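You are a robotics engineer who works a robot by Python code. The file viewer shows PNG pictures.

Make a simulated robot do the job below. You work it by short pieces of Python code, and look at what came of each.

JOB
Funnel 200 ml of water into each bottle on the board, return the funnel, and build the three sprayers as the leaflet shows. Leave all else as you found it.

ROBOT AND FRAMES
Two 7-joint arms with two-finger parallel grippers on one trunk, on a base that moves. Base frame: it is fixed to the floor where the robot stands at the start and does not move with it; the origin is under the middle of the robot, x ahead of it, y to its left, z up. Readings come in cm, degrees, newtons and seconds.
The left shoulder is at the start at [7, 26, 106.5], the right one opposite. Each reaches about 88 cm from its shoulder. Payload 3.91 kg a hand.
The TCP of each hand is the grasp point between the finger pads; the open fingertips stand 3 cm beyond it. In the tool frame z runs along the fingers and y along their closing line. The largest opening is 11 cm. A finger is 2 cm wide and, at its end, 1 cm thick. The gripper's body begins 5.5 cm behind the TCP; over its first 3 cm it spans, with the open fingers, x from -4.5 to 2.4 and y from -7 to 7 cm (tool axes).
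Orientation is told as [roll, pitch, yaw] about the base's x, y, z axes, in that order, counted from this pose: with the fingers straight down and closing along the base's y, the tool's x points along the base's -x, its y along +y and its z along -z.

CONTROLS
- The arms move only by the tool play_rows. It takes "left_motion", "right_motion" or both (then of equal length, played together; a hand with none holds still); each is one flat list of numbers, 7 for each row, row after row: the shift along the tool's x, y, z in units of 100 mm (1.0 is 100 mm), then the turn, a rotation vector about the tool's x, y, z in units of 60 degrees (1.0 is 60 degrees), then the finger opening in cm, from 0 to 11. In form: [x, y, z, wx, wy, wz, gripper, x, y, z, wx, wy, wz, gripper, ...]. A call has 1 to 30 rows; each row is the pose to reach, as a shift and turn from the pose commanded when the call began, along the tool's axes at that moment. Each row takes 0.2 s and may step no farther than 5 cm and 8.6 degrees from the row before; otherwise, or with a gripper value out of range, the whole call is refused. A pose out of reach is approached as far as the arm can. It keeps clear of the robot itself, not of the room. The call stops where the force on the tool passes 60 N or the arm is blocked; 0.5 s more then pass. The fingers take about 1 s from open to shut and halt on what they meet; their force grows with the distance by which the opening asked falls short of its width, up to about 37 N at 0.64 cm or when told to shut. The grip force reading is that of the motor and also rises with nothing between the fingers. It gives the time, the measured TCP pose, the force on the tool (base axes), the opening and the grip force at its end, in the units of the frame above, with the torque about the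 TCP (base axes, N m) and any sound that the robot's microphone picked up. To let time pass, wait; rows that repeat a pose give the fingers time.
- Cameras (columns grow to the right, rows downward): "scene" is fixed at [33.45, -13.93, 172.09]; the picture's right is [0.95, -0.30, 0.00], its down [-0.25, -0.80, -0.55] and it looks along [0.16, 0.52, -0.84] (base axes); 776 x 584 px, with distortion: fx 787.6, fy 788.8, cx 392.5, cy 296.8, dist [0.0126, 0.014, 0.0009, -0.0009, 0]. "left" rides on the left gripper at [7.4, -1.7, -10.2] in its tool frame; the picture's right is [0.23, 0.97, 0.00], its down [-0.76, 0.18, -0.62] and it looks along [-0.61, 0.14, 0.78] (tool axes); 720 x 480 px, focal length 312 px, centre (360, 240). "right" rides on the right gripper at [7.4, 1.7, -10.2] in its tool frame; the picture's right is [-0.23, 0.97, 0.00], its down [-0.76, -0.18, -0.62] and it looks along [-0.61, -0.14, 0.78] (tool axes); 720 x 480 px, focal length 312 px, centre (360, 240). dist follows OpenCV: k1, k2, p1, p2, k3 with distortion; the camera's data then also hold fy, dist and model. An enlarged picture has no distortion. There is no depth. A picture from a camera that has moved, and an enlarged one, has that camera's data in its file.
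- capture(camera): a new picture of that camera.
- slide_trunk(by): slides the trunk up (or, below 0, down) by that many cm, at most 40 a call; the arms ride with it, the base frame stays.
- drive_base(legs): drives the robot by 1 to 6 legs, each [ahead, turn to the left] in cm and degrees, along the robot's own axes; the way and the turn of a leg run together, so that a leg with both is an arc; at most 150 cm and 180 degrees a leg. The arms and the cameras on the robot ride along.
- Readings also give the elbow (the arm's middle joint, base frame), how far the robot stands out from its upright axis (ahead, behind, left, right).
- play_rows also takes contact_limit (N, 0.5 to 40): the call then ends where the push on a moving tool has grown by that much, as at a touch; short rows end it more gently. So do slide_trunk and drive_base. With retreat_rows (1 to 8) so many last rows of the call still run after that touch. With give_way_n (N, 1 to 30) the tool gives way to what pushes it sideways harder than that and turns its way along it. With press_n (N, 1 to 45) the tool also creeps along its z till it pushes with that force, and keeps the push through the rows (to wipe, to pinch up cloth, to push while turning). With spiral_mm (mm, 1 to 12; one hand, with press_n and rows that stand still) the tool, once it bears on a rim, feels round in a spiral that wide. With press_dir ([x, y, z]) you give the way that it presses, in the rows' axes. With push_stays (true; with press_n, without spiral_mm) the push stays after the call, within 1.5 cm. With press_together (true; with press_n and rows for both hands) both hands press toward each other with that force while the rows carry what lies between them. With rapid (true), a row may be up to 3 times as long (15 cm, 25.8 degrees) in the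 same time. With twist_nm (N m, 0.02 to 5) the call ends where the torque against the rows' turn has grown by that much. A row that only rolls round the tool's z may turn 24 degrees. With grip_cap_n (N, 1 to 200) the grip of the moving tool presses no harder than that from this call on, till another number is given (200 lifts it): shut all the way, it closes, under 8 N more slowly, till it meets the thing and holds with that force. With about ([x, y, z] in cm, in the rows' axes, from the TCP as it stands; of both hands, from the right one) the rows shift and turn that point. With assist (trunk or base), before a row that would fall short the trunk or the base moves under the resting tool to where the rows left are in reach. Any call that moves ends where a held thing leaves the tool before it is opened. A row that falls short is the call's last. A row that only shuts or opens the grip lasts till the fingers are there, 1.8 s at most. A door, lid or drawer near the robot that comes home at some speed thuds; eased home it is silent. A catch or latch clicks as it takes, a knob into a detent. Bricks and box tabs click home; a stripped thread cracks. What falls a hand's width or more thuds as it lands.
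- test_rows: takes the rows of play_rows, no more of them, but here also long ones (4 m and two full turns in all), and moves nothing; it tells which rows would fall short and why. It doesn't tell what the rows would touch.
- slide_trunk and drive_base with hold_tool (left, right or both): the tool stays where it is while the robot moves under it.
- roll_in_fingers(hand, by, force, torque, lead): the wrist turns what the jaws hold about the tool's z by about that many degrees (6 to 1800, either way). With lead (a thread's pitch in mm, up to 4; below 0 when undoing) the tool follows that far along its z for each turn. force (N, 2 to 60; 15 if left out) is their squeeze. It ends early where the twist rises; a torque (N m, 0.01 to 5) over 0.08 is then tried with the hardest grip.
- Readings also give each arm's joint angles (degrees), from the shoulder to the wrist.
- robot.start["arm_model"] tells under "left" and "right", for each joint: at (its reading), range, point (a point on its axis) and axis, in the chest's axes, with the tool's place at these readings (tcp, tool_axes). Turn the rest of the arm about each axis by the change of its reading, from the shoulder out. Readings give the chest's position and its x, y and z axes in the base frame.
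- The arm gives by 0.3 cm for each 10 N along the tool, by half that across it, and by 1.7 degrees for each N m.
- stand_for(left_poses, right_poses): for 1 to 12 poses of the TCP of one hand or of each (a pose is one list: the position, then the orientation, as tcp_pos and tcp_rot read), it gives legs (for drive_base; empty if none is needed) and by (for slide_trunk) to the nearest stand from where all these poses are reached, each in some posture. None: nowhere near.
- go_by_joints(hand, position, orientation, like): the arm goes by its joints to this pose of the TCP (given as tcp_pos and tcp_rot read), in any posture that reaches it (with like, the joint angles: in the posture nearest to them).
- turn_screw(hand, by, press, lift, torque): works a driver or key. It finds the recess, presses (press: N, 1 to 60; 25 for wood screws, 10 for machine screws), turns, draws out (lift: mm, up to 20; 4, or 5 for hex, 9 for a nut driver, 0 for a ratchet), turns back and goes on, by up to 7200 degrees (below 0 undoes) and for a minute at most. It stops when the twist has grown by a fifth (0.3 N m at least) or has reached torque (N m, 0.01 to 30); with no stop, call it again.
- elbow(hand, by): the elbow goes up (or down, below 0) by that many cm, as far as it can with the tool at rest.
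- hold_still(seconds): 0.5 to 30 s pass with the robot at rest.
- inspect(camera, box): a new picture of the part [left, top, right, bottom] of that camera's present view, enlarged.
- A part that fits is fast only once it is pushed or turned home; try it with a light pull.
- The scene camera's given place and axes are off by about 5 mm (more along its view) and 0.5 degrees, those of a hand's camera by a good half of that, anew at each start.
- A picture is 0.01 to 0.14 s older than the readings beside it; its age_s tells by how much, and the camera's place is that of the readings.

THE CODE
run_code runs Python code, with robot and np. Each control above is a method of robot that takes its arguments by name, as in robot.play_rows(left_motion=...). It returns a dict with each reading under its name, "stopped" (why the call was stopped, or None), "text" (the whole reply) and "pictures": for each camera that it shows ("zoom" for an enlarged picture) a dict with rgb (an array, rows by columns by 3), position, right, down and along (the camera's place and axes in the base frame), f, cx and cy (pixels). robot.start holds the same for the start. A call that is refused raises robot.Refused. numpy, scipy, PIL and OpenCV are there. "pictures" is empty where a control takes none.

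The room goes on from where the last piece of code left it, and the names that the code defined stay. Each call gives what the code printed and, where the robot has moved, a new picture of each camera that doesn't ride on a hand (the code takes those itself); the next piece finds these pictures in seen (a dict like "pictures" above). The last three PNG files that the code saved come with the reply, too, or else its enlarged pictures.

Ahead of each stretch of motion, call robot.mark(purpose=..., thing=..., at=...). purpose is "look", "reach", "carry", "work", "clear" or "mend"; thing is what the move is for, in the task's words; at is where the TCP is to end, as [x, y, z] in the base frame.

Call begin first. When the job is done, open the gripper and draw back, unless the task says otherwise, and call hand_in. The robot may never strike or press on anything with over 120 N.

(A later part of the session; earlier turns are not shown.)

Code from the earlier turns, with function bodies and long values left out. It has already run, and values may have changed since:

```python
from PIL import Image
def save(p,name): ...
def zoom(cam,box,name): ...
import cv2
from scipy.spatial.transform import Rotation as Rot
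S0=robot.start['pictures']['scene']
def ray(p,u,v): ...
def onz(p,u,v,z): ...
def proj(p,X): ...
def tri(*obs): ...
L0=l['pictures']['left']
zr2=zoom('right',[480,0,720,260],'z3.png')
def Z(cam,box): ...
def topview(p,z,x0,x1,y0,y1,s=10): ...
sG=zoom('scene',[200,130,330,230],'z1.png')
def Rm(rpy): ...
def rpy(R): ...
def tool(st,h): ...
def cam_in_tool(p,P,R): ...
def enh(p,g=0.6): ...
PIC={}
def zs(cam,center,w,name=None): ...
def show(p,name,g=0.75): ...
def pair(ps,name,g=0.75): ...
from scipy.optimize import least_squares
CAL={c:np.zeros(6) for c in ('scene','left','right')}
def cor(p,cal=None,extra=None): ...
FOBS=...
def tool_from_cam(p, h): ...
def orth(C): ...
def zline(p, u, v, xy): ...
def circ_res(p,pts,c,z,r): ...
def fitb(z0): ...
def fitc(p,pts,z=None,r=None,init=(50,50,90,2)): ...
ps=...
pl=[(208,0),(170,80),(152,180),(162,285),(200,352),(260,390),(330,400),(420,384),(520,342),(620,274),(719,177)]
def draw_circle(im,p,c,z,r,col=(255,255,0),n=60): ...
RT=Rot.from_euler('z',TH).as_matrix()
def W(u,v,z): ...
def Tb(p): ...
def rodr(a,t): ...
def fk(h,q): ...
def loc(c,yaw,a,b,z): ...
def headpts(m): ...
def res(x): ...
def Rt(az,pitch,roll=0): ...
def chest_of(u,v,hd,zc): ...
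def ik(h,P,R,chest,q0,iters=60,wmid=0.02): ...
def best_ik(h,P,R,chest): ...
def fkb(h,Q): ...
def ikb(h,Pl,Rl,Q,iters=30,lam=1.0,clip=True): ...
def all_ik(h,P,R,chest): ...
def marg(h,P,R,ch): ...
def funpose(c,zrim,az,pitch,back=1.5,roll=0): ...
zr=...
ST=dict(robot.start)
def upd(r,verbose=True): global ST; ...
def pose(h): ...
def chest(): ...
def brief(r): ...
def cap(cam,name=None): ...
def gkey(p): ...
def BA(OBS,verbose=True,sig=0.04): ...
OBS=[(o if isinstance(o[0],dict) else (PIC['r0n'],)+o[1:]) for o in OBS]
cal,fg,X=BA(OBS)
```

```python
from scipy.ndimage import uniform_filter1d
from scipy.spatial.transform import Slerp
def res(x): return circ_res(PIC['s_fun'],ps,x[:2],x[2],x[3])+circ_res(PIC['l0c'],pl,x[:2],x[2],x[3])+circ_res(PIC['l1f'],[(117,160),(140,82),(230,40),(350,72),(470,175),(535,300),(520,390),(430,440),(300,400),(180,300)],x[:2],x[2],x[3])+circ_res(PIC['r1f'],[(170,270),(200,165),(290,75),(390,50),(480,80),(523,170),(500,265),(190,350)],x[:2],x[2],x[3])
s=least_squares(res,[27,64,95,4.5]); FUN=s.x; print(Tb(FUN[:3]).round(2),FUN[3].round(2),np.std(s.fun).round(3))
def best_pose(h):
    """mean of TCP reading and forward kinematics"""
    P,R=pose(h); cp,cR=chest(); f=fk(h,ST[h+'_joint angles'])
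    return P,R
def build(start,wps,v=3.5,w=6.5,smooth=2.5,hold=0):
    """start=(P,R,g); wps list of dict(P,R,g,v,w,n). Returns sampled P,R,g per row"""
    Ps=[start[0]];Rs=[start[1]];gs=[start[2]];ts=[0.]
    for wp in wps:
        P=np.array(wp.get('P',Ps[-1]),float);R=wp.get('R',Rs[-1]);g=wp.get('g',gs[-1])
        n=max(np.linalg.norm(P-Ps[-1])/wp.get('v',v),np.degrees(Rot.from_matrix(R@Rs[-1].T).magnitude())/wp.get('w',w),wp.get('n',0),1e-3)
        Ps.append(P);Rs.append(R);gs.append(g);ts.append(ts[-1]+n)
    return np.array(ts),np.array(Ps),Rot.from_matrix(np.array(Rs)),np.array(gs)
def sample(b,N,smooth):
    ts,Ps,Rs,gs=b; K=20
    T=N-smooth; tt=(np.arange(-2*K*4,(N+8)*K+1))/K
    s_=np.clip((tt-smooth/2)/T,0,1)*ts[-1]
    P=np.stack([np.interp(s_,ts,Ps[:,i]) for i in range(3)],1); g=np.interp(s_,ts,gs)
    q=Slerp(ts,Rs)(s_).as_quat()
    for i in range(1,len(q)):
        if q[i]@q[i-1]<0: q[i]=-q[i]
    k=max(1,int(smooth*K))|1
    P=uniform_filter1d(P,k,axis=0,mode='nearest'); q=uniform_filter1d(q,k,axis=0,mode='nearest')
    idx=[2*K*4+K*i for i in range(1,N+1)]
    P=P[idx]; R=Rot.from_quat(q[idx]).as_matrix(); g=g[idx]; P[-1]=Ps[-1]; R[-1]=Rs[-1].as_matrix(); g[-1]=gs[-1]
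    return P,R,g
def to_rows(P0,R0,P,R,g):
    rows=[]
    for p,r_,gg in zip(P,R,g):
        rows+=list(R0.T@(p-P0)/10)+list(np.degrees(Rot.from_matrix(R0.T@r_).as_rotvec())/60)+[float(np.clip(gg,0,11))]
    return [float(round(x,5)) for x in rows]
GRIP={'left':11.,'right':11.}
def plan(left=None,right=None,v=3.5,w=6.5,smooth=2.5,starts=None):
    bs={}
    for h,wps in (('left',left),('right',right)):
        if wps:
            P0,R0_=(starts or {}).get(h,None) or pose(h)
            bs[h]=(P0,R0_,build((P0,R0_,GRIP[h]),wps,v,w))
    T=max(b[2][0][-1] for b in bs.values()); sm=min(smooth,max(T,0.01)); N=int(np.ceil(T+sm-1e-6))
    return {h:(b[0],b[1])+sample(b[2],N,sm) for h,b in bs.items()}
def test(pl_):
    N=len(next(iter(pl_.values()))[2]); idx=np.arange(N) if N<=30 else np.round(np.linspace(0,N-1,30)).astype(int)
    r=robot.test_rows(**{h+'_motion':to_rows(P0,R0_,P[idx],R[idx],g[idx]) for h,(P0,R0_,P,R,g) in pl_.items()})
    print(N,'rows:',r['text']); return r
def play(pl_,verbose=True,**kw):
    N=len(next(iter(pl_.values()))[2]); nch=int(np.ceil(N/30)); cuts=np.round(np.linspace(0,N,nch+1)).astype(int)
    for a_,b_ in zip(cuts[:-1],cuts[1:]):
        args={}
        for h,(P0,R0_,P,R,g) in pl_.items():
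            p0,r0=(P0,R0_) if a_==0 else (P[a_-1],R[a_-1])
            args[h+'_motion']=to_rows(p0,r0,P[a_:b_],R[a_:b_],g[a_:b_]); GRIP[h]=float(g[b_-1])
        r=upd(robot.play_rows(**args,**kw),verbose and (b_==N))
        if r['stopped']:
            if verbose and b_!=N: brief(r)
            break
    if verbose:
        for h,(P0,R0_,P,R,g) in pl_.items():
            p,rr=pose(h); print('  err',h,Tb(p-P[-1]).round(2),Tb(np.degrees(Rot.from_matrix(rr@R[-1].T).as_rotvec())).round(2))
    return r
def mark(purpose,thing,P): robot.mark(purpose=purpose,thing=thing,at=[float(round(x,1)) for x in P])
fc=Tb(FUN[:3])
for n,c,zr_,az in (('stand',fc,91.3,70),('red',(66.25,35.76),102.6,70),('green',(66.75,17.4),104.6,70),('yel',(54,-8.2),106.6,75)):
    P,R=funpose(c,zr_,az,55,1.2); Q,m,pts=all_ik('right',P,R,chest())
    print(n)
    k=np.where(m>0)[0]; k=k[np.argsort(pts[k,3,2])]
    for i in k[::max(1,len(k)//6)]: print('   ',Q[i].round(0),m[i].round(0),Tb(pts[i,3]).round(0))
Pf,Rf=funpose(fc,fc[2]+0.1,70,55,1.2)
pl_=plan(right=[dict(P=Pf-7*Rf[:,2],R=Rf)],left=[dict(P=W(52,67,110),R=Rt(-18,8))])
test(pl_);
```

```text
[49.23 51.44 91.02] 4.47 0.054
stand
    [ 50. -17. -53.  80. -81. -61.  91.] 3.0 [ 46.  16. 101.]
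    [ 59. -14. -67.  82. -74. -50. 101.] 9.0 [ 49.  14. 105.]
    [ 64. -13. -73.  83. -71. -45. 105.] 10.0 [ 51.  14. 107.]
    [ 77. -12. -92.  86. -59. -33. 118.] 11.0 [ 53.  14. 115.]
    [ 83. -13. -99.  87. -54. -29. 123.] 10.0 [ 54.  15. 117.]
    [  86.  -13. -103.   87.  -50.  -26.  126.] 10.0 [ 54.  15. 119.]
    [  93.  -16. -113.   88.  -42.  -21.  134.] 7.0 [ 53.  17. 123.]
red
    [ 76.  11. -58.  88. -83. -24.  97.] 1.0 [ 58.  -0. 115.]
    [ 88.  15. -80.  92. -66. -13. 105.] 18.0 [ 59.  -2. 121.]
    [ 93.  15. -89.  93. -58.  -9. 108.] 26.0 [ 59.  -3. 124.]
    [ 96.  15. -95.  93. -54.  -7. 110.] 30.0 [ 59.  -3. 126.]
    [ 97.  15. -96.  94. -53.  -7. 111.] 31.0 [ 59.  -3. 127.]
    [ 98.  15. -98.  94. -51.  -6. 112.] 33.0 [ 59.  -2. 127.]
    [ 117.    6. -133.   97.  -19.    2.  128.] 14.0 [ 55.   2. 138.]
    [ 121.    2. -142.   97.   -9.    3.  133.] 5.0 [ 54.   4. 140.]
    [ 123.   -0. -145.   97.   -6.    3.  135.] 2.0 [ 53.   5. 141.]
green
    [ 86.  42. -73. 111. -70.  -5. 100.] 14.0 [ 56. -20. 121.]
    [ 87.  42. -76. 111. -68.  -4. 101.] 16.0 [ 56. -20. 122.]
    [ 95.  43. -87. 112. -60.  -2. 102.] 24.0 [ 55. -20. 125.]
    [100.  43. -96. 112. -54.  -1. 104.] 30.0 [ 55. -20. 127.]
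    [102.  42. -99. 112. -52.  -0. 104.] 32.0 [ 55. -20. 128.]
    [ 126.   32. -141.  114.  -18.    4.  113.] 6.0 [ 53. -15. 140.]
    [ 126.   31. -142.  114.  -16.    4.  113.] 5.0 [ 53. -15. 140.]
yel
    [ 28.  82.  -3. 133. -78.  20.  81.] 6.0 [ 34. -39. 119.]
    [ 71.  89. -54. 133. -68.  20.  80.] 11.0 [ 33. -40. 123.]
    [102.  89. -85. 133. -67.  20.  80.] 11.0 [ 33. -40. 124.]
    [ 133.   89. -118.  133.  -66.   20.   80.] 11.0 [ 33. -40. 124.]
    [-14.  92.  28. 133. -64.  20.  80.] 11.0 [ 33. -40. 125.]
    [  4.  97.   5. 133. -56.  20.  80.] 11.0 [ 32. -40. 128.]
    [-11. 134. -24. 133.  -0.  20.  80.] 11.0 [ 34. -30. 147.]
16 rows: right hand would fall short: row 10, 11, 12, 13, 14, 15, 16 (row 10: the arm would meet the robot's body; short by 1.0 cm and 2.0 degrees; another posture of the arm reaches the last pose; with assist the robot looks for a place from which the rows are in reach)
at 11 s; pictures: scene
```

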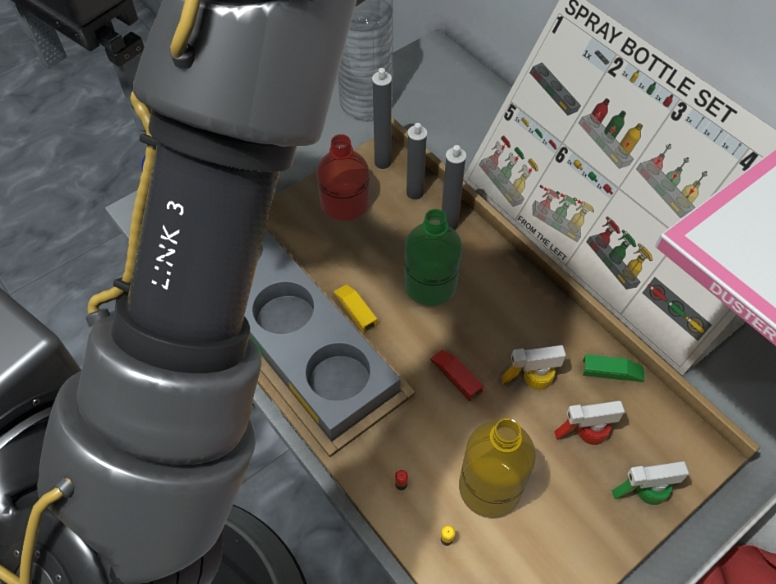

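```python
fc=Tb(FUN[:3])
def segdist(a,b,c,d):
    s_=np.linspace(0,1,40)[:,None]; A=a+(b-a)*s_; u_=d-c; t_=np.clip((A-c)@u_/(u_@u_),0,1)[:,None]
    return np.linalg.norm(A-(c+t_*u_),axis=1).min()
def shelf_d(pts):
    # distance of arm centre line from the shelf slab
    P=np.concatenate([np.linspace(pts[i],pts[i+1],12) for i in range(1,6)])@RT
    d=np.stack([np.maximum(66.5-P[:,0],0),np.maximum(P[:,1]+8.6,0),np.maximum(np.maximum(120.3-P[:,2],P[:,2]-122.2),0)],1)
    return np.linalg.norm(d,axis=1).min()
CAMP=np.array([33.45,-13.93,172.09])
def sight(pts,tg): return min(segdist(pts[i],pts[i+1],tg,CAMP) for i in range(1,6))
for pitch in (35,45):
  for n,c,zr_,az in (('stand',fc,91.3,65),('red',(66.25,35.76),102.6,60),('green',(66.75,17.4),104.6,55),('yel',(54,-8.2),106.6,70)):
    P,R=funpose(c,zr_,az,pitch,1.2,180); Q,m,pts=all_ik('right',P,R,chest())
    print(pitch,n)
    if Q is None: print(m); continue
    k=np.where(m>0)[0]; k=k[np.argsort(pts[k,3,2])]
    for i in k[::max(1,len(k)//3)]: print('   ',Q[i].round(0),m[i].round(0),Tb(pts[i,3]).round(0),'shelf',shelf_d(pts[i]).round(0),'sight',sight(pts[i],W(c[0],c[1],89.6)).round(0))
```

```text
35 stand
    [  17.  -16.  -47.   99.  -10.  -66. -171.] 1.0 [31. 11. 89.] shelf 45.0 sight 3.0
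    [  39.   -4.  -67.   98.  -26.  -61. -124.] 19.0 [44.  7. 94.] shelf 36.0 sight 3.0
    [ 64.  -2. -93.  98. -27. -54. -87.] 21.0 [ 53.   8. 106.] shelf 26.0 sight 3.0
35 red
    [ 49.   4. -27. 102. -83. -51. -96.] 1.0 [ 51.   1. 100.] shelf 23.0 sight 4.0
    [ 71.  22. -69. 106. -52. -37. -80.] 32.0 [ 57.  -7. 112.] shelf 13.0 sight 4.0
    [ 86.  23. -93. 107. -36. -32. -71.] 37.0 [ 59.  -8. 120.] shelf 8.0 sight 4.0
    [ 106.   17. -124.  108.  -13.  -28.  -58.] 23.0 [ 58.  -4. 131.] shelf 13.0 sight 4.0
35 green
    [ 52.  39. -34. 124. -76. -31. -78.] 8.0 [ 51. -20. 106.] shelf 11.0 sight 3.0
    [ 85.  51. -88. 125. -38. -27. -74.] 19.0 [ 52. -25. 120.] shelf 10.0 sight 3.0
    [ 108.   47. -122.  125.  -17.  -26.  -71.] 19.0 [ 53. -23. 129.] shelf 11.0 sight 3.0
35 yel
    [  -4.   62.   40.  132.  -82.   21. -106.] 2.0 [ 30. -37. 106.] shelf 18.0 sight 8.0
    [ 125.  103. -116.  132.  -49.   21. -106.] 12.0 [ 25. -41. 118.] shelf 18.0 sight 8.0
    [  44.  105.  -57.  132.  -22.   21. -106.] 12.0 [ 26. -41. 129.] shelf 18.0 sight 8.0
45 stand
    [  20.  -21.  -43.   96.  -18.  -78. -167.] 2.0 [31. 14. 91.] shelf 45.0 sight 2.0
    [  38.  -13.  -52.   92.  -56.  -69. -111.] 10.0 [42. 12. 95.] shelf 39.0 sight 0.0
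    [ 63.  -7. -81.  92. -54. -52. -75.] 16.0 [ 52.  11. 106.] shelf 28.0 sight 1.0
    [  90.  -14. -114.   94.  -36.  -37.  -45.] 9.0 [ 54.  16. 121.] shelf 27.0 sight 2.0
45 red
    [  34.  -23.  -18.  103.   37. -103.  124.] 0.0 [39. 16. 96.] shelf 33.0 sight 5.0
    [ 82.  18. -77. 101. -61. -29. -68.] 23.0 [ 59.  -5. 118.] shelf 9.0 sight 7.0
    [  99.   18. -104.  103.  -40.  -21.  -58.] 41.0 [ 59.  -4. 127.] shelf 10.0 sight 7.0
45 green
    [ 69.  41. -53. 121. -77. -24. -67.] 7.0 [ 54. -20. 114.] shelf 10.0 sight 6.0
    [ 89.  46. -84. 122. -56. -21. -64.] 22.0 [ 54. -22. 122.] shelf 10.0 sight 6.0
    [ 109.   44. -116.  122.  -34.  -19.  -61.] 22.0 [ 54. -21. 131.] shelf 11.0 sight 6.0
45 yel
    [  -9.   76.   35.  134.  -73.   19. -100.] 10.0 [ 30. -40. 115.] shelf 16.0 sight 7.0
    [ 125.   97. -111.  134.  -58.   19. -100.] 10.0 [ 29. -41. 121.] shelf 16.0 sight 7.0
    [  28.  105.  -34.  134.  -33.   18. -101.] 10.0 [ 28. -40. 131.] shelf 16.0 sight 7.0
    [ -26.  146.  -45.  134.   41.   18. -102.] 1.0 [ 41. -23. 149.] shelf 16.0 sight 1.0
at 11 s; pictures: none, as the robot has not moved
```

```python
Pf,Rf=funpose(fc,fc[2]+0.1,65,50,1.2,180)
pl_=plan(right=[dict(P=Pf-8*Rf[:,2]+[0,0,1],R=Rf),dict(P=Pf,v=1.8)],left=[dict(P=W(52,68,110),R=Rt(-18,8))],w=7)
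r=test(pl_)
if 'short' not in r['text']:
    mark('reach','funnel',Pf)
    play(pl_)
    show(cap('left','L2'),'z1.png'); show(cap('right','R2'),'z2.png')
```

```text
27 rows: every row is in reach
t 16.6 stopped: None
  left uvz [ 52.07  67.9  110.  ] z [ 0.943 -0.304 -0.136] x [-0.128  0.045 -0.991] w 11.01 gf 0.1 F [0.2, 0.4, 0.1] T [0.02, -0.01, 0.0] q [19.8, 85.1, -36.2, 125.6, 4.4, -7.9, 77.4]
  right uvz [48.87 50.61 91.62] z [ 0.272  0.581 -0.767] x [0.323 0.696 0.641] w 10.99 gf 0.0 F [0.2, -0.3, -0.1] T [-0.02, -0.02, -0.01] q [84.2, -12.6, -103.4, 91.2, -48.6, -35.3, -49.5]
   left joints allow a turn about the tool's z of: [250.0, -90.0] / right joints allow a turn about the tool's z of: [180.0, -140.0]
  err left [ 0.07 -0.1   0.  ] [ 0.12 -0.25  0.09]
  err right [-0.04 -0.12  0.08] [-0.12 -0.03  0.04]
at 17 s; pictures: scene, z1.png, z2.png
```

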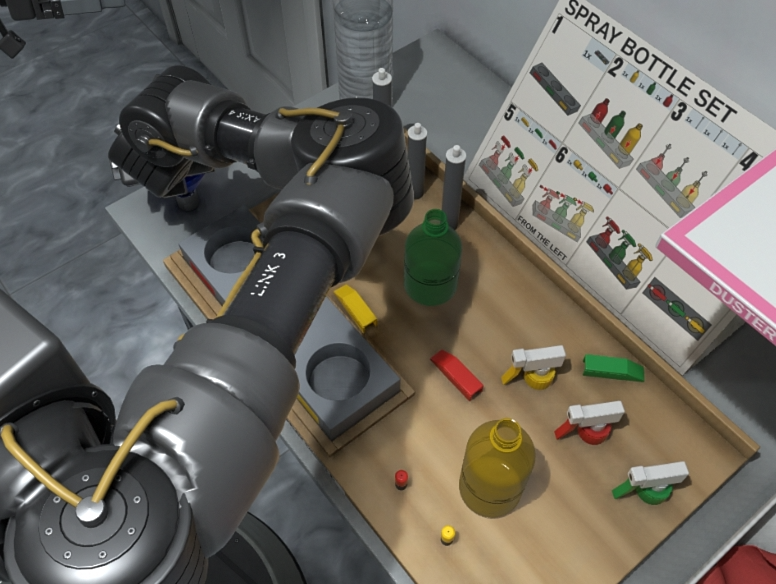

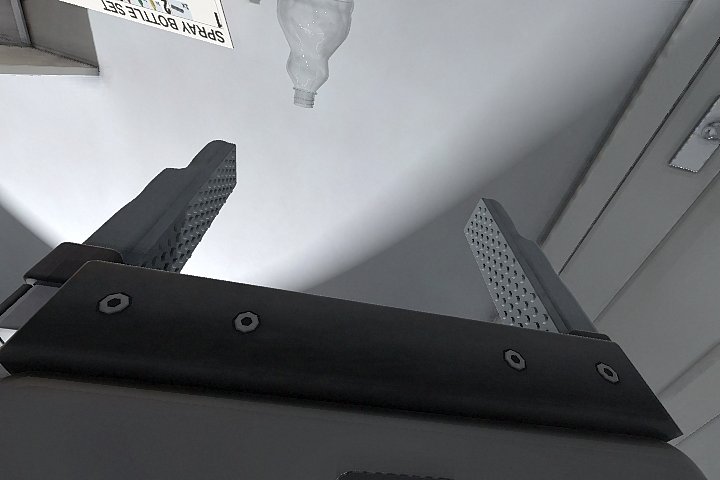

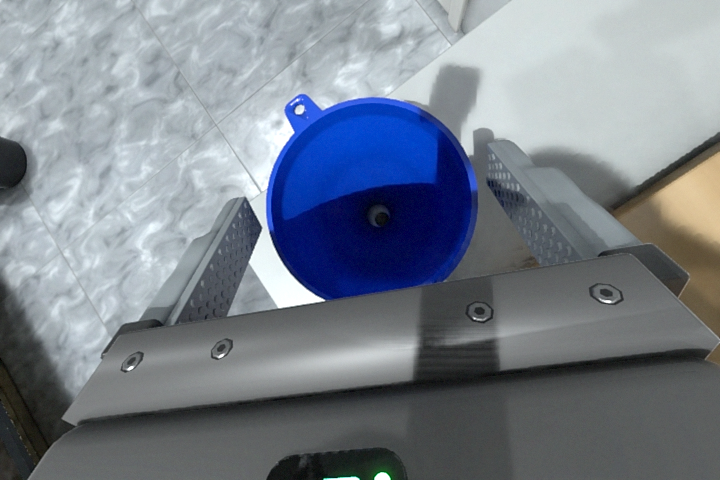

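```python
z=zs('left',(315,60),180,'l2w'); show(z,'z1.png',1.2)
z=zs('right',(372,200),330,'r2f'); show(z,'z2.png',0.7)
z=zs('left',(130,60),260,'l2l'); Image.fromarray(enh(z,1.0)[::-1,::-1]).save('z3.png')
```

```text
at 17 s; pictures: z1.png, z2.png, z3.png
```

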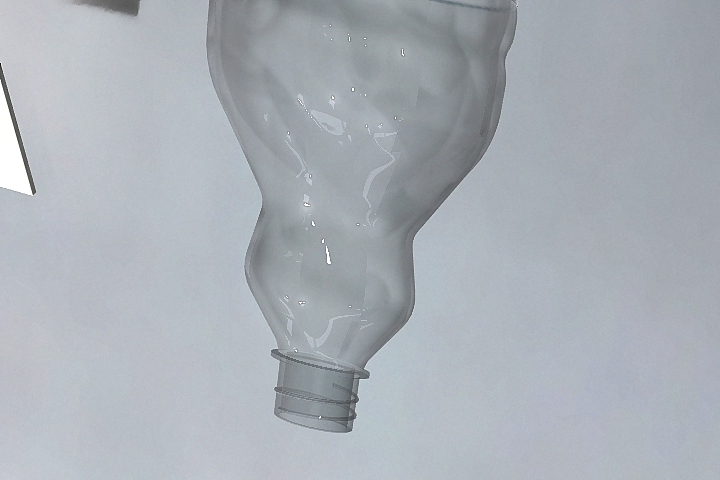

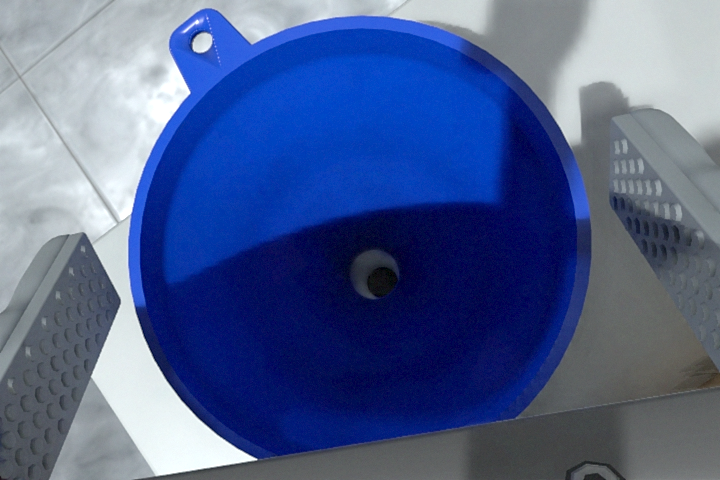

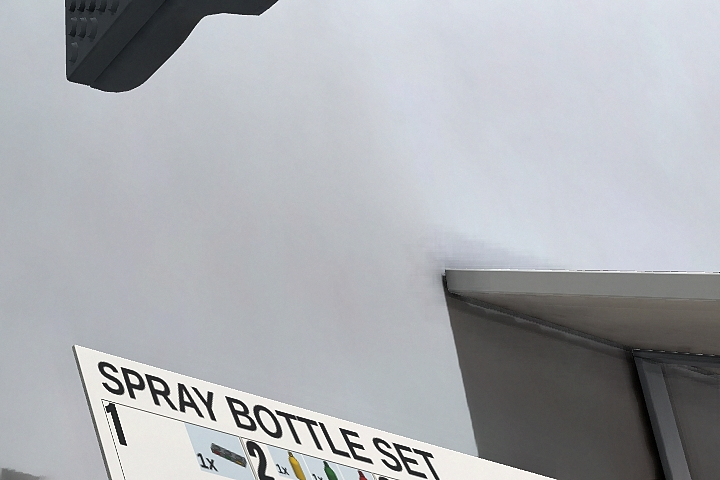

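```python
OBS+=[(PIC['r2f'],202,42,'Tab')]
cal,fg,X=BA(OBS,False); CAL.update(cal); print({k:v.round(2) for k,v in cal.items()},Tb(X['Tab']).round(2))
prim=[(129,260),(150,152),(215,66),(290,25),(360,15),(440,31),(520,87),(572,165),(591,250),(575,335),(530,405),(150,355),(210,432)]
def res(x): return circ_res(PIC['r2f'],prim,x[:2],x[2],x[3])+circ_res(PIC['s_fun'],ps,x[:2],x[2],x[3])+circ_res(PIC['l0c'],pl,x[:2],x[2],x[3])
s=least_squares(res,FUN); FUN=s.x; print('funnel',Tb(FUN[:3]).round(2),FUN[3].round(2),np.std(s.fun).round(3))
P,R=pose('right'); print('in tool',(R.T@(FUN[:3]-P)).round(2))
print('hole',[Tb(onz(cor(PIC['r2f']),375,274,zz)).round(2) for zz in (83,85,86)],[Tb(onz(cor(PIC['r2f']),382,282,zz)).round(2) for zz in (83,85)], 24/PIC['r2f']['f']*19,15/PIC['r2f']['f']*21.5)
# water bottle: tangent rays
def tang(p,u,v,c):
    o,d=ray(cor(p),u,v); n=np.array([-d[1],d[0]])/np.linalg.norm(d[:2]); t_=((c-o[:2])@d[:2])/(d[:2]@d[:2])
    return -(c-o[:2])@n, o[2]+t_*d[2]
lw=PIC['l2w']
def res(x):
    c=x[:2]; r=[]
    for p,u,v in [(lw,207,20),(lw,510,40),(PIC['s_water'],221,30),(PIC['s_water'],533,30),(PIC['s_water'],240,280),(PIC['s_water'],531,280)]:
        r.append(abs(tang(p,u,v,c)[0])-x[2])
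    r+=circ_res(PIC['s_tubes'],[(128,222),(160,250),(200,267),(250,273)],c,83.2,x[2]-0.1)
    return r
s=least_squares(res,[58,77,4.2]); WB=s.x; print('water',Tb([WB[0],WB[1],0]).round(2),WB[2].round(2),s.fun.round(2))
for (a_,b_) in [((207,20),(510,40)),((213,85),(503,110)),((235,140),(480,162)),((262,200),(415,235)),((245,265),(414,300)),((280,348),(366,367)),((275,412),(352,430))]:
    ta,tb=tang(lw,*a_,WB[:2]),tang(lw,*b_,WB[:2]); print('z',np.round([ta[1]-82.8,tb[1]-82.8],1),'r',round(abs(ta[0]-tb[0])/2,2),'off',round((ta[0]+tb[0])/2,2))
print('level',fitc(PIC['s_water'],[(228,60),(260,125),(320,156),(380,164),(440,157),(500,118),(530,55)],z=99.5), tang(lw,440,1,WB[:2]))
```

```text
{'scene': array([-0.21,  0.02, -0.04, -0.54,  0.27,  0.15]), 'left': array([-0.02, -0.02,  0.48, -0.08, -0.04, -0.19]), 'right': array([-0.2 ,  0.08,  0.2 , -0.  , -0.02,  0.09])} [49.36 56.58 90.82]
funnel [49.34 51.38 90.91] 4.48 0.052
in tool [0.23 0.1  1.12]
hole [array([49.42, 51.61, 83.  ]), array([49.46, 51.37, 85.  ]), array([49.48, 51.25, 86.  ])] [array([49.45, 51.29, 83.  ]), array([49.49, 51.07, 85.  ])] 0.6693086745926905 0.47335975341259356
water [82.06 51.19  0.  ] 4.32 [-0.42  0.19 -0.11 -0.05 -0.14 -0.08 -0.04  0.04  0.2   0.41]
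z [18.8 17.2] r 4.21 off 0.31
z [20.3 18.9] r 4.13 off 0.53
z [21.4 20.3] r 3.57 off 0.7
z [22.8 22.7] r 2.32 off 0.38
z [24.6 24.4] r 2.61 off 0.36
z [26.7 26.6] r 1.37 off 0.43
z [28.6 28.6] r 1.26 off 0.38
level (array([58.26, 77.62, 99.5 ,  4.15]), np.float64(0.055)) (np.float64(2.382151344138135), np.float64(99.61097170900453))
at 17 s; pictures: none, as the robot has not moved
```

```python
def grip(h,g,rows=1,verbose=True,**kw):
    GRIP[h]=g
    return upd(robot.play_rows(**{h+'_motion':[0,0,0,0,0,0,float(g)]*rows},**kw),verbose)
r=grip('right',0,grip_cap_n=14)
PF0,RF0=pose('right')
FT=RF0.T@(FUN[:3]-PF0); FT[1]=0; FAX=RF0.T@np.array([0,0,1.])   # rim centre and axis in the tool
def funat(c,zrim,az):
    R=Rot.from_euler('z',az-65,degrees=True).as_matrix()@RF0
    return W(c[0],c[1],zrim)-R@FT,R
BOT={k:Tb(X['Top'+k[0].upper()]) for k in ('red','green','yellow')}; print(BOT)
P1,R1=funat(BOT['red'],BOT['red'][2]+8.1+1.8,72)
WC=np.array([82.3,51.5]); RW=Rt(-8,0); PW=W(WC[0],WC[1],94.9)-0.3*RW[:,2]
pl_=plan(right=[dict(P=PF0+[0,0,7],v=2),dict(P=PF0+W(3,-3,14)),dict(P=P1,R=R1,v=3)],left=[dict(n=4.5),dict(P=PW-12*RW[:,2]+[0,0,2],R=RW,v=3)])
r=test(pl_)
if 'short' not in r['text'] and 8.3<ST['right_width']<9.2:
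    mark('carry','funnel',P1)
    play(pl_)
    show(cap('left','L3'),'z1.png',1.0); show(cap('right','R3'),'z2.png')
```

```text
t 19.3 stopped: None
  left uvz [ 52.06  67.88 110.  ] z [ 0.943 -0.303 -0.136] x [-0.128  0.044 -0.991] w 11.01 gf 0.1 F [-0.3, 0.5, -0.1] T [-0.02, 0.02, -0.03] q [19.8, 85.1, -36.2, 125.7, 4.4, -7.9, 77.4]
  right uvz [48.89 50.65 91.63] z [ 0.27   0.582 -0.767] x [0.323 0.696 0.641] w 8.36 gf 10.3 F [0.2, -0.1, 1.7] T [-0.02, 0.01, -0.02] q [84.2, -12.6, -103.3, 91.0, -48.7, -35.2, -49.6]
   right joints allow a turn about the tool's z of: [180.0, -140.0]
{'red': array([66.32755814, 35.7090109 , 96.62345838]), 'green': array([66.80707292, 17.33967011, 98.50602995]), 'yellow': array([ 54.03718425,  -8.25544848, 100.46672705])}
16 rows: every row is in reach
t 23.7 stopped: None
  left uvz [69.97 53.21 97.02] z [ 0.99  -0.141 -0.002] x [-0.002 -0.    -1.   ] w 11.01 gf 0.1 F [1.1, 0.0, 0.0] T [0.03, 0.01, -0.02] q [28.8, 32.7, -46.6, 99.3, 13.7, -20.0, 39.1]
  right uvz [ 66.03  34.72 107.34] z [ 0.198  0.61  -0.767] x [0.233 0.731 0.641] w 8.35 gf 11.2 F [0.0, 1.0, 0.0] T [-0.01, 0.04, 0.03] q [96.9, 18.6, -89.9, 96.7, -53.8, -6.6, -71.4]
   left joints allow a turn about the tool's z of: [230.0, -170.0] / right joints allow a turn about the tool's z of: [250.0, -120.0]
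  err left [-0.15 -0.    0.12] [-0.01  0.1  -0.1 ]
  err right [-0.03 -0.18  0.09] [-0.05 -0.15  0.07]
at 24 s; pictures: scene, z1.png, z2.png
```

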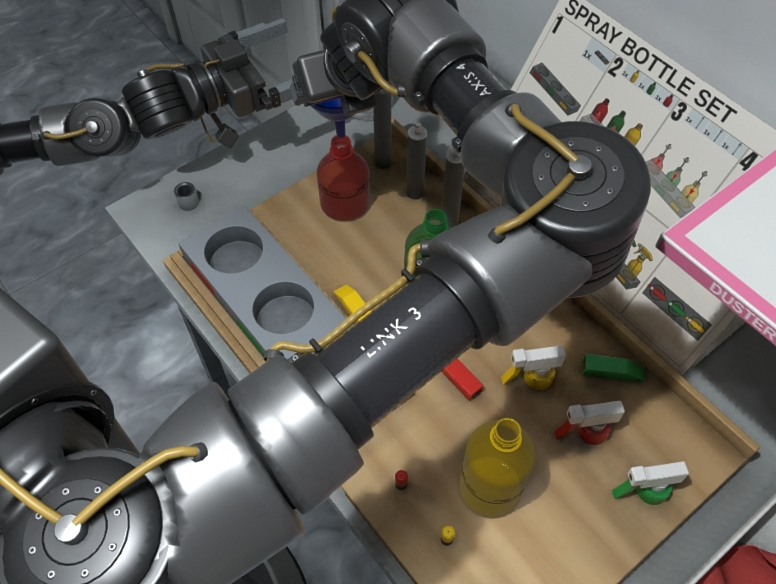

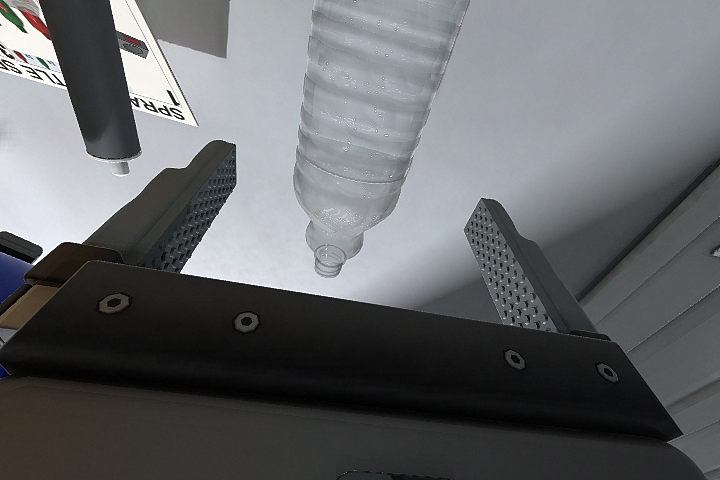

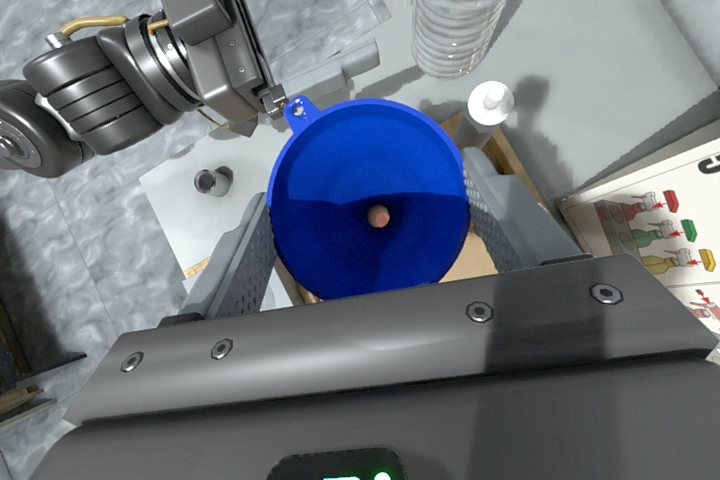

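```python
z=zs('scene',(340,128),70,'s_sp'); im=enh(z,0.7).copy(); draw_circle(im,z,W(*BOT['red']),BOT['red'][2],1.29)
P,R=pose('right'); c_=P+R@FT; ax=R@FAX
for d_ in (5,6,7,8):
    uv=proj(cor(z),c_-d_*ax); cv2.circle(im,tuple(np.round(uv).astype(int)),3,(0,255,0),-1); print(d_,uv.round(0))
Image.fromarray(im).save('z1.png')
z=zs('right',(372,200),330,'r3f'); show(z,'z2.png',0.7)
z=zs('left',(370,140),420,'l3w'); im=enh(z,1.2).copy()
for hh in (6,9,12,15,18): draw_circle(im,z,W(*WC,0),82.8+hh,4.25)
draw_circle(im,z,W(*WC,0),82.8+28.7,1.26)
Image.fromarray(im).save('z3.png')
```

```text
5 [380. 135.]
6 [385. 200.]
7 [390. 263.]
8 [395. 326.]
at 24 s; pictures: z1.png, z2.png, z3.png
```

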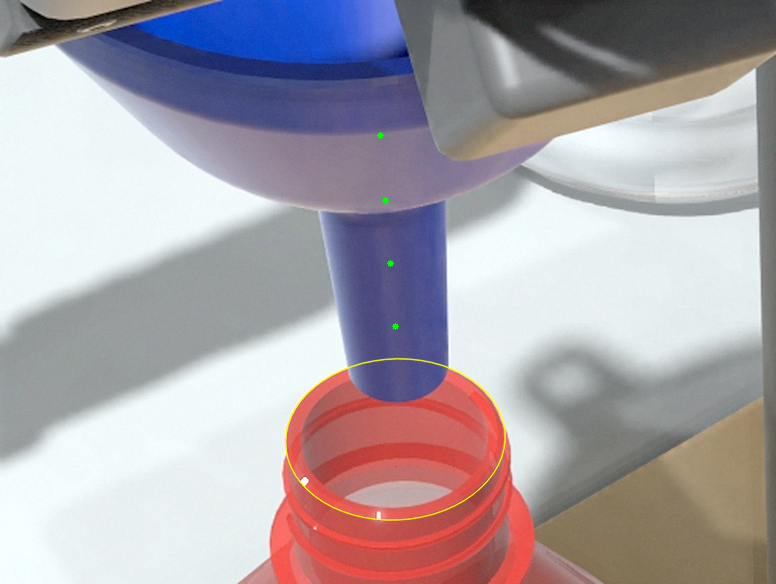

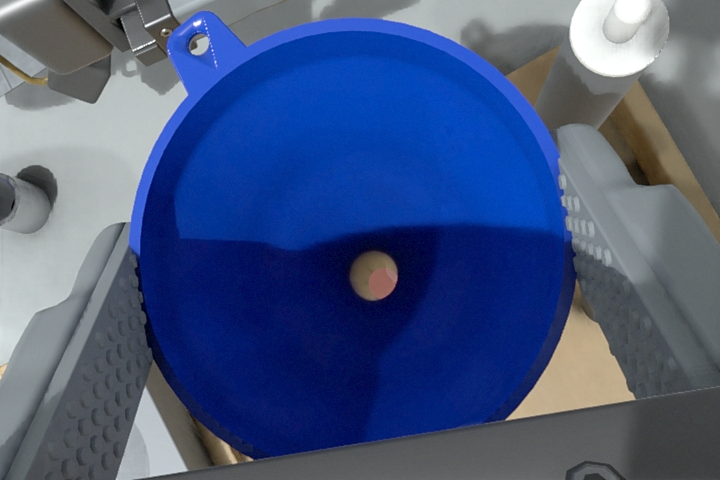

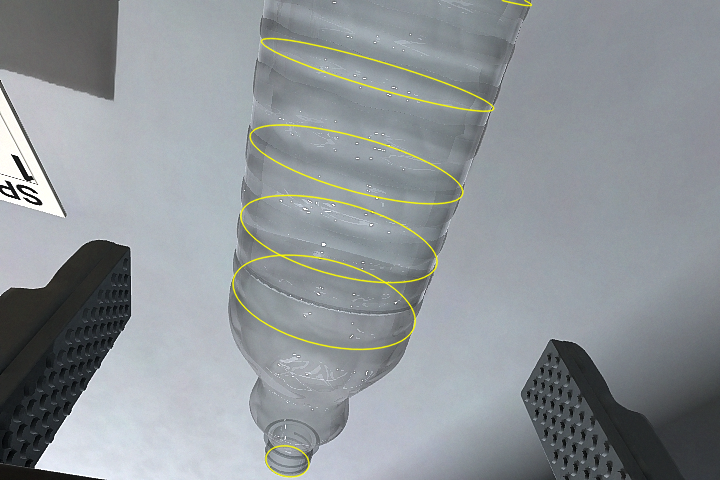

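```python
P1,R1=funat(BOT['red']+[0.05,0.05,0],BOT['red'][2]+5.9,72)
pl_=plan(right=[dict(P=P1,R=R1,v=0.8)],left=[dict(P=PW-5*RW[:,2],R=RW,v=2.5),dict(P=PW,v=1.8)])
r=test(pl_)
if 'short' not in r['text']:
    mark('reach','water bottle',PW)
    r=play(pl_)
    z=zs('scene',(340,128),70); show(z,'z1.png'); show(cap('left','L4'),'z2.png',1.0)
```

```text
9 rows: every row is in reach
t 26.0 stopped: None
  left uvz [81.95 51.64 94.72] z [ 0.99  -0.143 -0.002] x [-0.002 -0.    -1.   ] w 11.01 gf 0.0 F [-0.4, 0.5, 0.0] T [-0.02, -0.02, -0.04] q [42.3, 18.2, -48.5, 67.7, 9.5, -7.3, 40.6]
  right uvz [ 66.25  35.   103.16] z [ 0.202  0.608 -0.768] x [0.236 0.731 0.64 ] w 8.35 gf 10.9 F [-0.8, -0.2, -0.6] T [0.03, -0.04, -0.03] q [92.8, 18.3, -91.7, 95.9, -50.9, -9.7, -74.3]
   left joints allow a turn about the tool's z of: [280.0, -190.0] / right joints allow a turn about the tool's z of: [260.0, -120.0]
  err left [-0.06  0.1  -0.18] [-0.   0.1 -0.2]
  err right [ 0.14  0.05 -0.09] [-0.17 -0.19 -0.19]
at 26 s; pictures: scene, z1.png, z2.png
```

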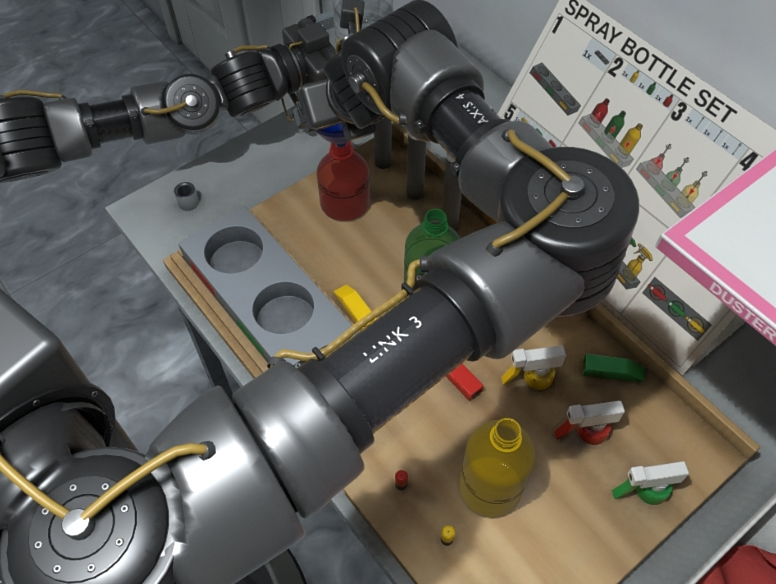

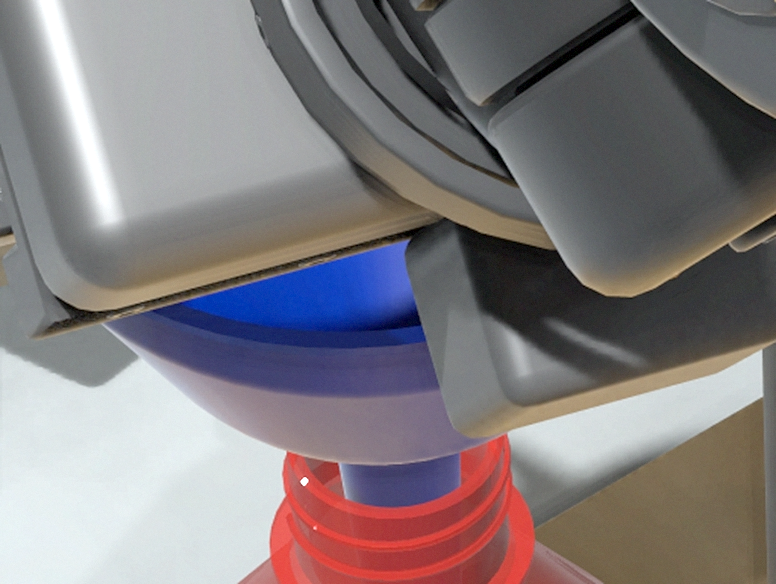

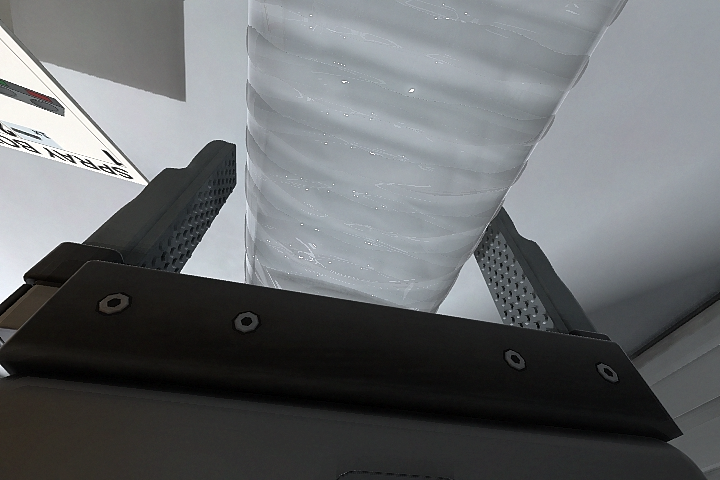

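```python
PROF_H=np.array([0,0.6,19,20,21,22.8,24.5,26.6,28.6]); PROF_R=np.array([3.6,4.25,4.3,4.15,3.57,2.32,2.62,1.45,1.3])
hh=np.arange(0.05,28.6,0.1); rin=np.interp(hh,PROF_H,PROF_R)-0.15
def Vret(th,head=0):
    t_=np.radians(th); lev=28.6*np.cos(t_)-1.12*np.sin(t_)+head
    y=np.clip((lev-hh*np.cos(t_))/np.sin(t_)/rin,-1,1)
    return float((rin**2*(np.pi/2+np.arcsin(y)+y*np.sqrt(1-y*y))).sum()*0.1)
print('V0',(np.pi*rin[hh<16.8]**2).sum()*0.1); print([(th,round(Vret(th))) for th in range(60,96,2)])
r=grip('left',0,grip_cap_n=32)
PW0,RW0=pose('left')
BAX=RW0.T@np.array([0,0,1.]); BLIP=RW0.T@(W(WC[0],WC[1],82.8+28.6)-PW0); BLIP[1]=0; print(BAX,BLIP)
def pourpose(lip,th,az):
    """lip centre in table frame; hand azimuth az; tilt th to the right"""
    R=Rot.from_euler('z',az+8,degrees=True).as_matrix()@RW0
    ax=W(np.cos(np.radians(az)),np.sin(np.radians(az)),0)
    R=rodr(ax,np.radians(th))@R
    return W(*lip)-R@BLIP,R
def boxpts(x0,x1,y0,y1,z0_,z1,s=0.7):
    g=[np.linspace(a,b,max(2,int((b-a)/s)+1)) for a,b in ((x0,x1),(y0,y1),(z0_,z1))]
    G=np.stack(np.meshgrid(*g,indexing='ij'),-1); m=np.zeros(G.shape[:3],bool); m[[0,-1]]=1; m[:,[0,-1]]=1; m[:,:,[0,-1]]=1
    return G[m]
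def handpts(h,w):
    s=-1 if h=='left' else 1; y=w/2+0.2
    return np.concatenate([boxpts(-1,1,y,y+1,1,3),boxpts(-1,1,-y-1,-y,1,3),boxpts(-1.2,1.2,y,y+2,-5.5,1),boxpts(-1.2,1.2,-y-2,-y,-5.5,1),boxpts(-4.5,2.4,-7,7,-8.5,-5.5),boxpts(-4.5,4.5,-4.5,4.5,-19,-8.5,1),boxpts(5,10,1.7*s-2.2,1.7*s+2.2,-13.5,-8.5)])
def cylpts(c,r,z0_,z1,s=0.6):
    t_=np.linspace(0,2*np.pi,max(8,int(6.3*np.max(r)/s)),endpoint=False); zs_=np.linspace(z0_,z1,max(2,int((z1-z0_)/s)+1))
    rr=np.interp(zs_,np.linspace(z0_,z1,len(np.atleast_1d(r))),np.atleast_1d(r))
    return np.array([[c[0]+q*np.cos(a),c[1]+q*np.sin(a),z] for z,q in zip(zs_,rr) for a in t_])
def bottlepts(c,ztop,zb=84.3):
    return np.concatenate([cylpts(c,3.62,zb,ztop-5),cylpts(c,[3.62,3.1,1.6],ztop-5,ztop-2.2),cylpts(c,1.5,ztop-2.2,ztop)])
TUBE={'yellow':np.array([75.25,38.4,100.4]),'red':np.array([75.25,30.92,96.4]),'green':np.array([75.27,23.44,98.4])}
ENV={'tubes':np.concatenate([cylpts(W(*t_),1.3,90,t_[2]+1.5) for t_ in TUBE.values()])}
for k in BOT: ENV[k]=bottlepts(W(*BOT[k]),BOT[k][2])
from scipy.spatial import cKDTree
WBP=cylpts((0,0),np.interp(np.linspace(0,28.6,58),PROF_H,PROF_R),-28.6,0)
e1=np.cross([0,1,0],BAX); e1/=np.linalg.norm(e1); WBT=WBP@np.stack([e1,np.cross(BAX,e1),BAX])+BLIP
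FP=np.concatenate([cylpts((0,0),[1,4.5],-5,-0.8),cylpts((0,0),4.5,-0.8,0),boxpts(-0.8,0.8,4.5,6.2,-0.5,0)@RT.T]); FPT=FP@RF0+FT
def clear_pour(PL,RL,PR,RR):
    A={'wb':WBT@RL.T+PL,'lh':handpts('left',8.3)@RL.T+PL}; B=dict(ENV); B['fun']=FPT@RR.T+PR; B['rh']=handpts('right',8.5)@RR.T+PR
    out={}
    for a in A:
        t_=cKDTree(A[a])
        for b in B: out[a+'-'+b]=t_.query(B[b])[0].min()
    return {k:round(float(v),1) for k,v in out.items() if v<4.5}
def lipat(c,zrim,az,back=1.0,up=5.0):
    return np.array([c[0]-back*np.sin(np.radians(az)),c[1]+back*np.cos(np.radians(az)),zrim+up])
for th,back,up in ((45,7,10),(60,2.5,7),(68,1,5.5),(72,1,5.2),(80,1,4.6)):
    PL,RL=pourpose(lipat(BOT['red'],102.5,-8,back,up),th,-8); print(th,Tb(PL).round(1),clear_pour(PL,RL,*pose('right')))
```

```text
V0 891.6697660370723
[(60, 1197), (62, 1191), (64, 1183), (66, 1172), (68, 1158), (70, 1140), (72, 1117), (74, 1088), (76, 1049), (78, 996), (80, 922), (82, 826), (84, 720), (86, 608), (88, 495), (90, 384), (92, 279), (94, 184)]
t 27.7 stopped: None
  left uvz [82.02 51.58 94.92] z [ 0.99  -0.143 -0.002] x [-0.002  0.001 -1.   ] w 7.86 gf 27.1 F [0.4, -0.1, 0.7] T [0.02, -0.01, 0.0] q [42.3, 18.2, -48.5, 67.8, 9.5, -7.4, 40.5]
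  right uvz [ 66.09  35.11 103.18] z [ 0.202  0.608 -0.768] x [0.236 0.731 0.64 ] w 8.35 gf 11.5 F [-0.1, -0.5, 0.1] T [0.02, -0.01, -0.01] q [92.8, 18.4, -91.6, 96.1, -50.9, -9.7, -74.2]
   left joints allow a turn about the tool's z of: [280.0, -190.0]
[-9.99998477e-01  4.92778553e-04 -1.67431789e-03] [-16.48048136   0.           0.26281782]
45 [ 68.6  54.2 100.9] {'wb-fun': 3.9}
60 [ 68.4  52.4 101.3] {'wb-fun': 1.0, 'wb-rh': 4.1}
68 [ 68.3  51.9 101.8] {'wb-fun': 0.2, 'wb-rh': 3.2}
72 [ 68.4  52.3 102.6] {'wb-fun': 0.5, 'wb-rh': 3.3}
80 [ 68.4  52.8 104.2] {'wb-fun': 1.0, 'wb-rh': 3.4}
at 28 s; pictures: scene
```

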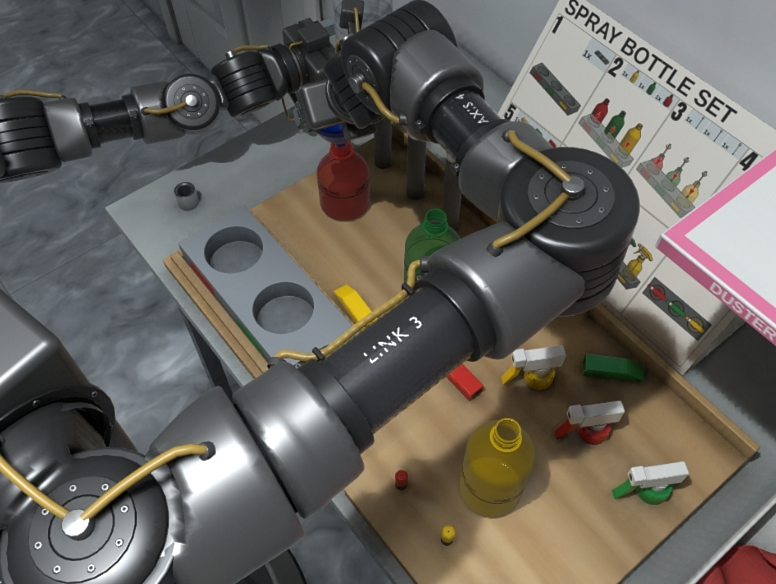

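```python
def pp(th,c,zrim,az):
    back=np.interp(th,[30,45,62,72,80,95],[11,7,3,1.5,1.2,1.6]); up=np.interp(th,[30,45,62,72,80,86,95],[13,11,8.5,6.8,5.5,4.8,4.0])
    P,R=pourpose(lipat(c,zrim,az,back,up),th,az); return dict(P=P,R=R)
for th in (30,45,62,72,80,86): d=pp(th,BOT['red'],102.5,-8); print(th,Tb(d['P']).round(1),clear_pour(d['P'],d['R'],*pose('right')))
wps=[dict(P=PW0+[0,0,3.5],v=1.3),pp(30,BOT['red'],102.5,-8),pp(45,BOT['red'],102.5,-8),pp(62,BOT['red'],102.5,-8)]
pl_=plan(left=wps,v=2.2,w=4,smooth=3.5)
_,_,P,R,g=pl_['left']; print([clear_pour(P[i],R[i],*pose('right')) for i in range(0,len(P),2)])
r=test(pl_)
if 'short' not in r['text']:
    mark('carry','water bottle',wps[-1]['P'])
    r=play(pl_)
    r=upd(robot.hold_still(seconds=1.5)); 
    show(cap('left','L5'),'z1.png',1.0); show(cap('right','R5'),'z2.png')
```

```text
30 [ 68.7  54.8 101.2] {}
45 [ 68.6  54.2 101.9] {'wb-fun': 4.3}
62 [ 68.5  53.1 103.3] {'wb-fun': 2.4, 'wb-rh': 4.3}
72 [ 68.4  52.8 104.2] {'wb-fun': 1.7, 'wb-rh': 3.4}
80 [ 68.5  53.  105.1] {'wb-fun': 1.8, 'wb-rh': 3.4}
86 [ 68.5  53.4 106.2] {'wb-fun': 2.1, 'wb-rh': 3.6}
[{}, {}, {}, {'lh-fun': 4.4}, {'lh-fun': 4.3}, {}, {}, {}, {'wb-fun': 3.8}, {'wb-fun': 2.9, 'wb-rh': 4.5}, {'wb-fun': 2.5, 'wb-rh': 4.3}]
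22 rows: every row is in reach
t 32.5 stopped: None
  left uvz [ 68.47  53.13 103.04] z [ 0.991 -0.136 -0.003] x [ 0.118  0.873 -0.474] w 7.9 gf 28.4 F [-0.5, -0.6, -8.7] T [-0.26, -0.03, 0.0] q [39.7, 41.1, -59.2, 109.1, 19.2, -31.0, -14.4]
  right uvz [ 66.23  34.97 103.11] z [ 0.192  0.609 -0.769] x [0.242 0.73  0.639] w 8.35 gf 11.1 F [-0.1, -0.8, 0.7] T [0.02, -0.01, 0.0] q [92.6, 18.4, -91.5, 95.7, -50.9, -9.2, -74.4]
   left joints allow a turn about the tool's z of: [170.0, -220.0]
  err left [-0.01  0.   -0.23] [-0.33  0.    0.22]
t 34.0 stopped: None
  left uvz [ 68.46  53.19 103.04] z [ 0.991 -0.136 -0.005] x [ 0.119  0.877 -0.466] w 7.9 gf 27.9 F [0.3, 0.2, -9.7] T [-0.25, -0.04, 0.0] q [39.8, 41.2, -59.3, 109.1, 19.1, -31.1, -14.9]
  right uvz [ 66.12  34.94 103.13] z [ 0.195  0.607 -0.771] x [0.238 0.733 0.637] w 8.35 gf 11.3 F [0.0, -0.3, -0.3] T [-0.03, 0.03, -0.02] q [92.7, 18.2, -91.5, 95.8, -51.1, -9.5, -74.3]
at 34 s; pictures: scene, z1.png, z2.png
```

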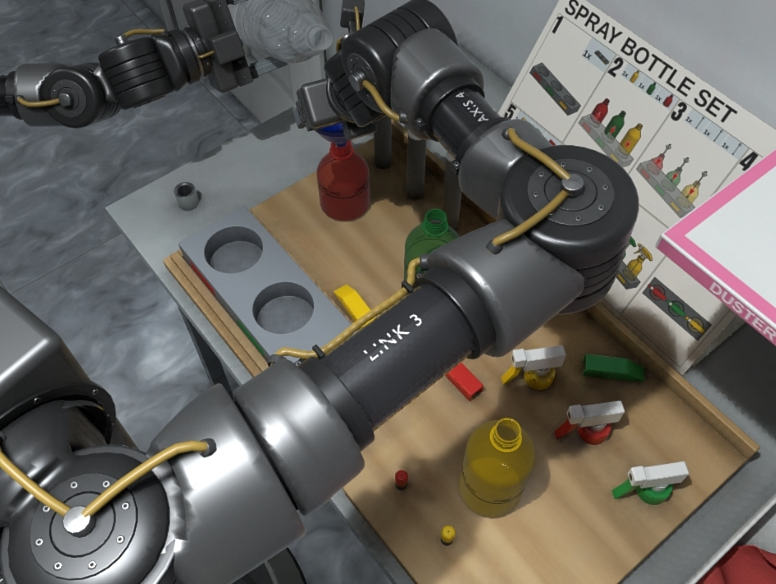

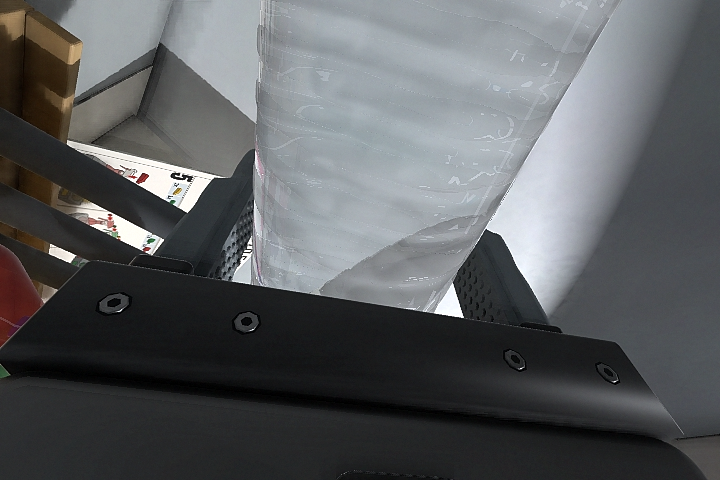

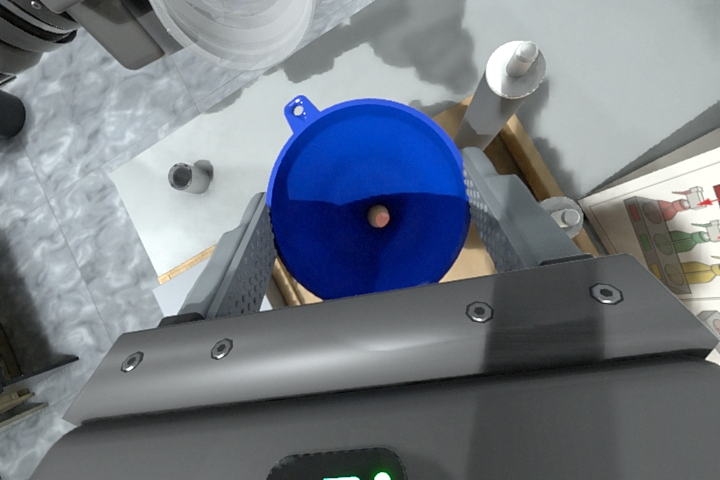

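```python
def draw_wb(im,p):
    P,R=pose('left'); lip=P+R@BLIP; ax=R@BAX; e1=np.cross(ax,[0,0,1]); e1/=np.linalg.norm(e1); e2=np.cross(ax,e1); t_=np.linspace(0,2*np.pi,50)[:,None]
    for hh_,rr in ((28.6,1.26),(24.5,2.6),(19,4.3)):
        uv=proj(cor(p),lip-(28.6-hh_)*ax+rr*(np.cos(t_)*e1+np.sin(t_)*e2)); cv2.polylines(im,[np.round(uv*8).astype(np.int32)],True,(255,255,0),1,cv2.LINE_AA,3)
    return Tb(lip).round(2)
z=zs('scene',(290,50),130); im=enh(z,0.8).copy(); print(draw_wb(im,z)); Image.fromarray(im).save('z1.png')
def bz(k,name=None):
    c=proj(cor(S0),W(BOT[k][0],BOT[k][1],89.5)); return zs('scene',c,130,name)
z=bz('red','red_empty'); save(z,'z2.png')
```

```text
[ 66.77  38.71 110.73]
at 34 s; pictures: z1.png, z2.png
```

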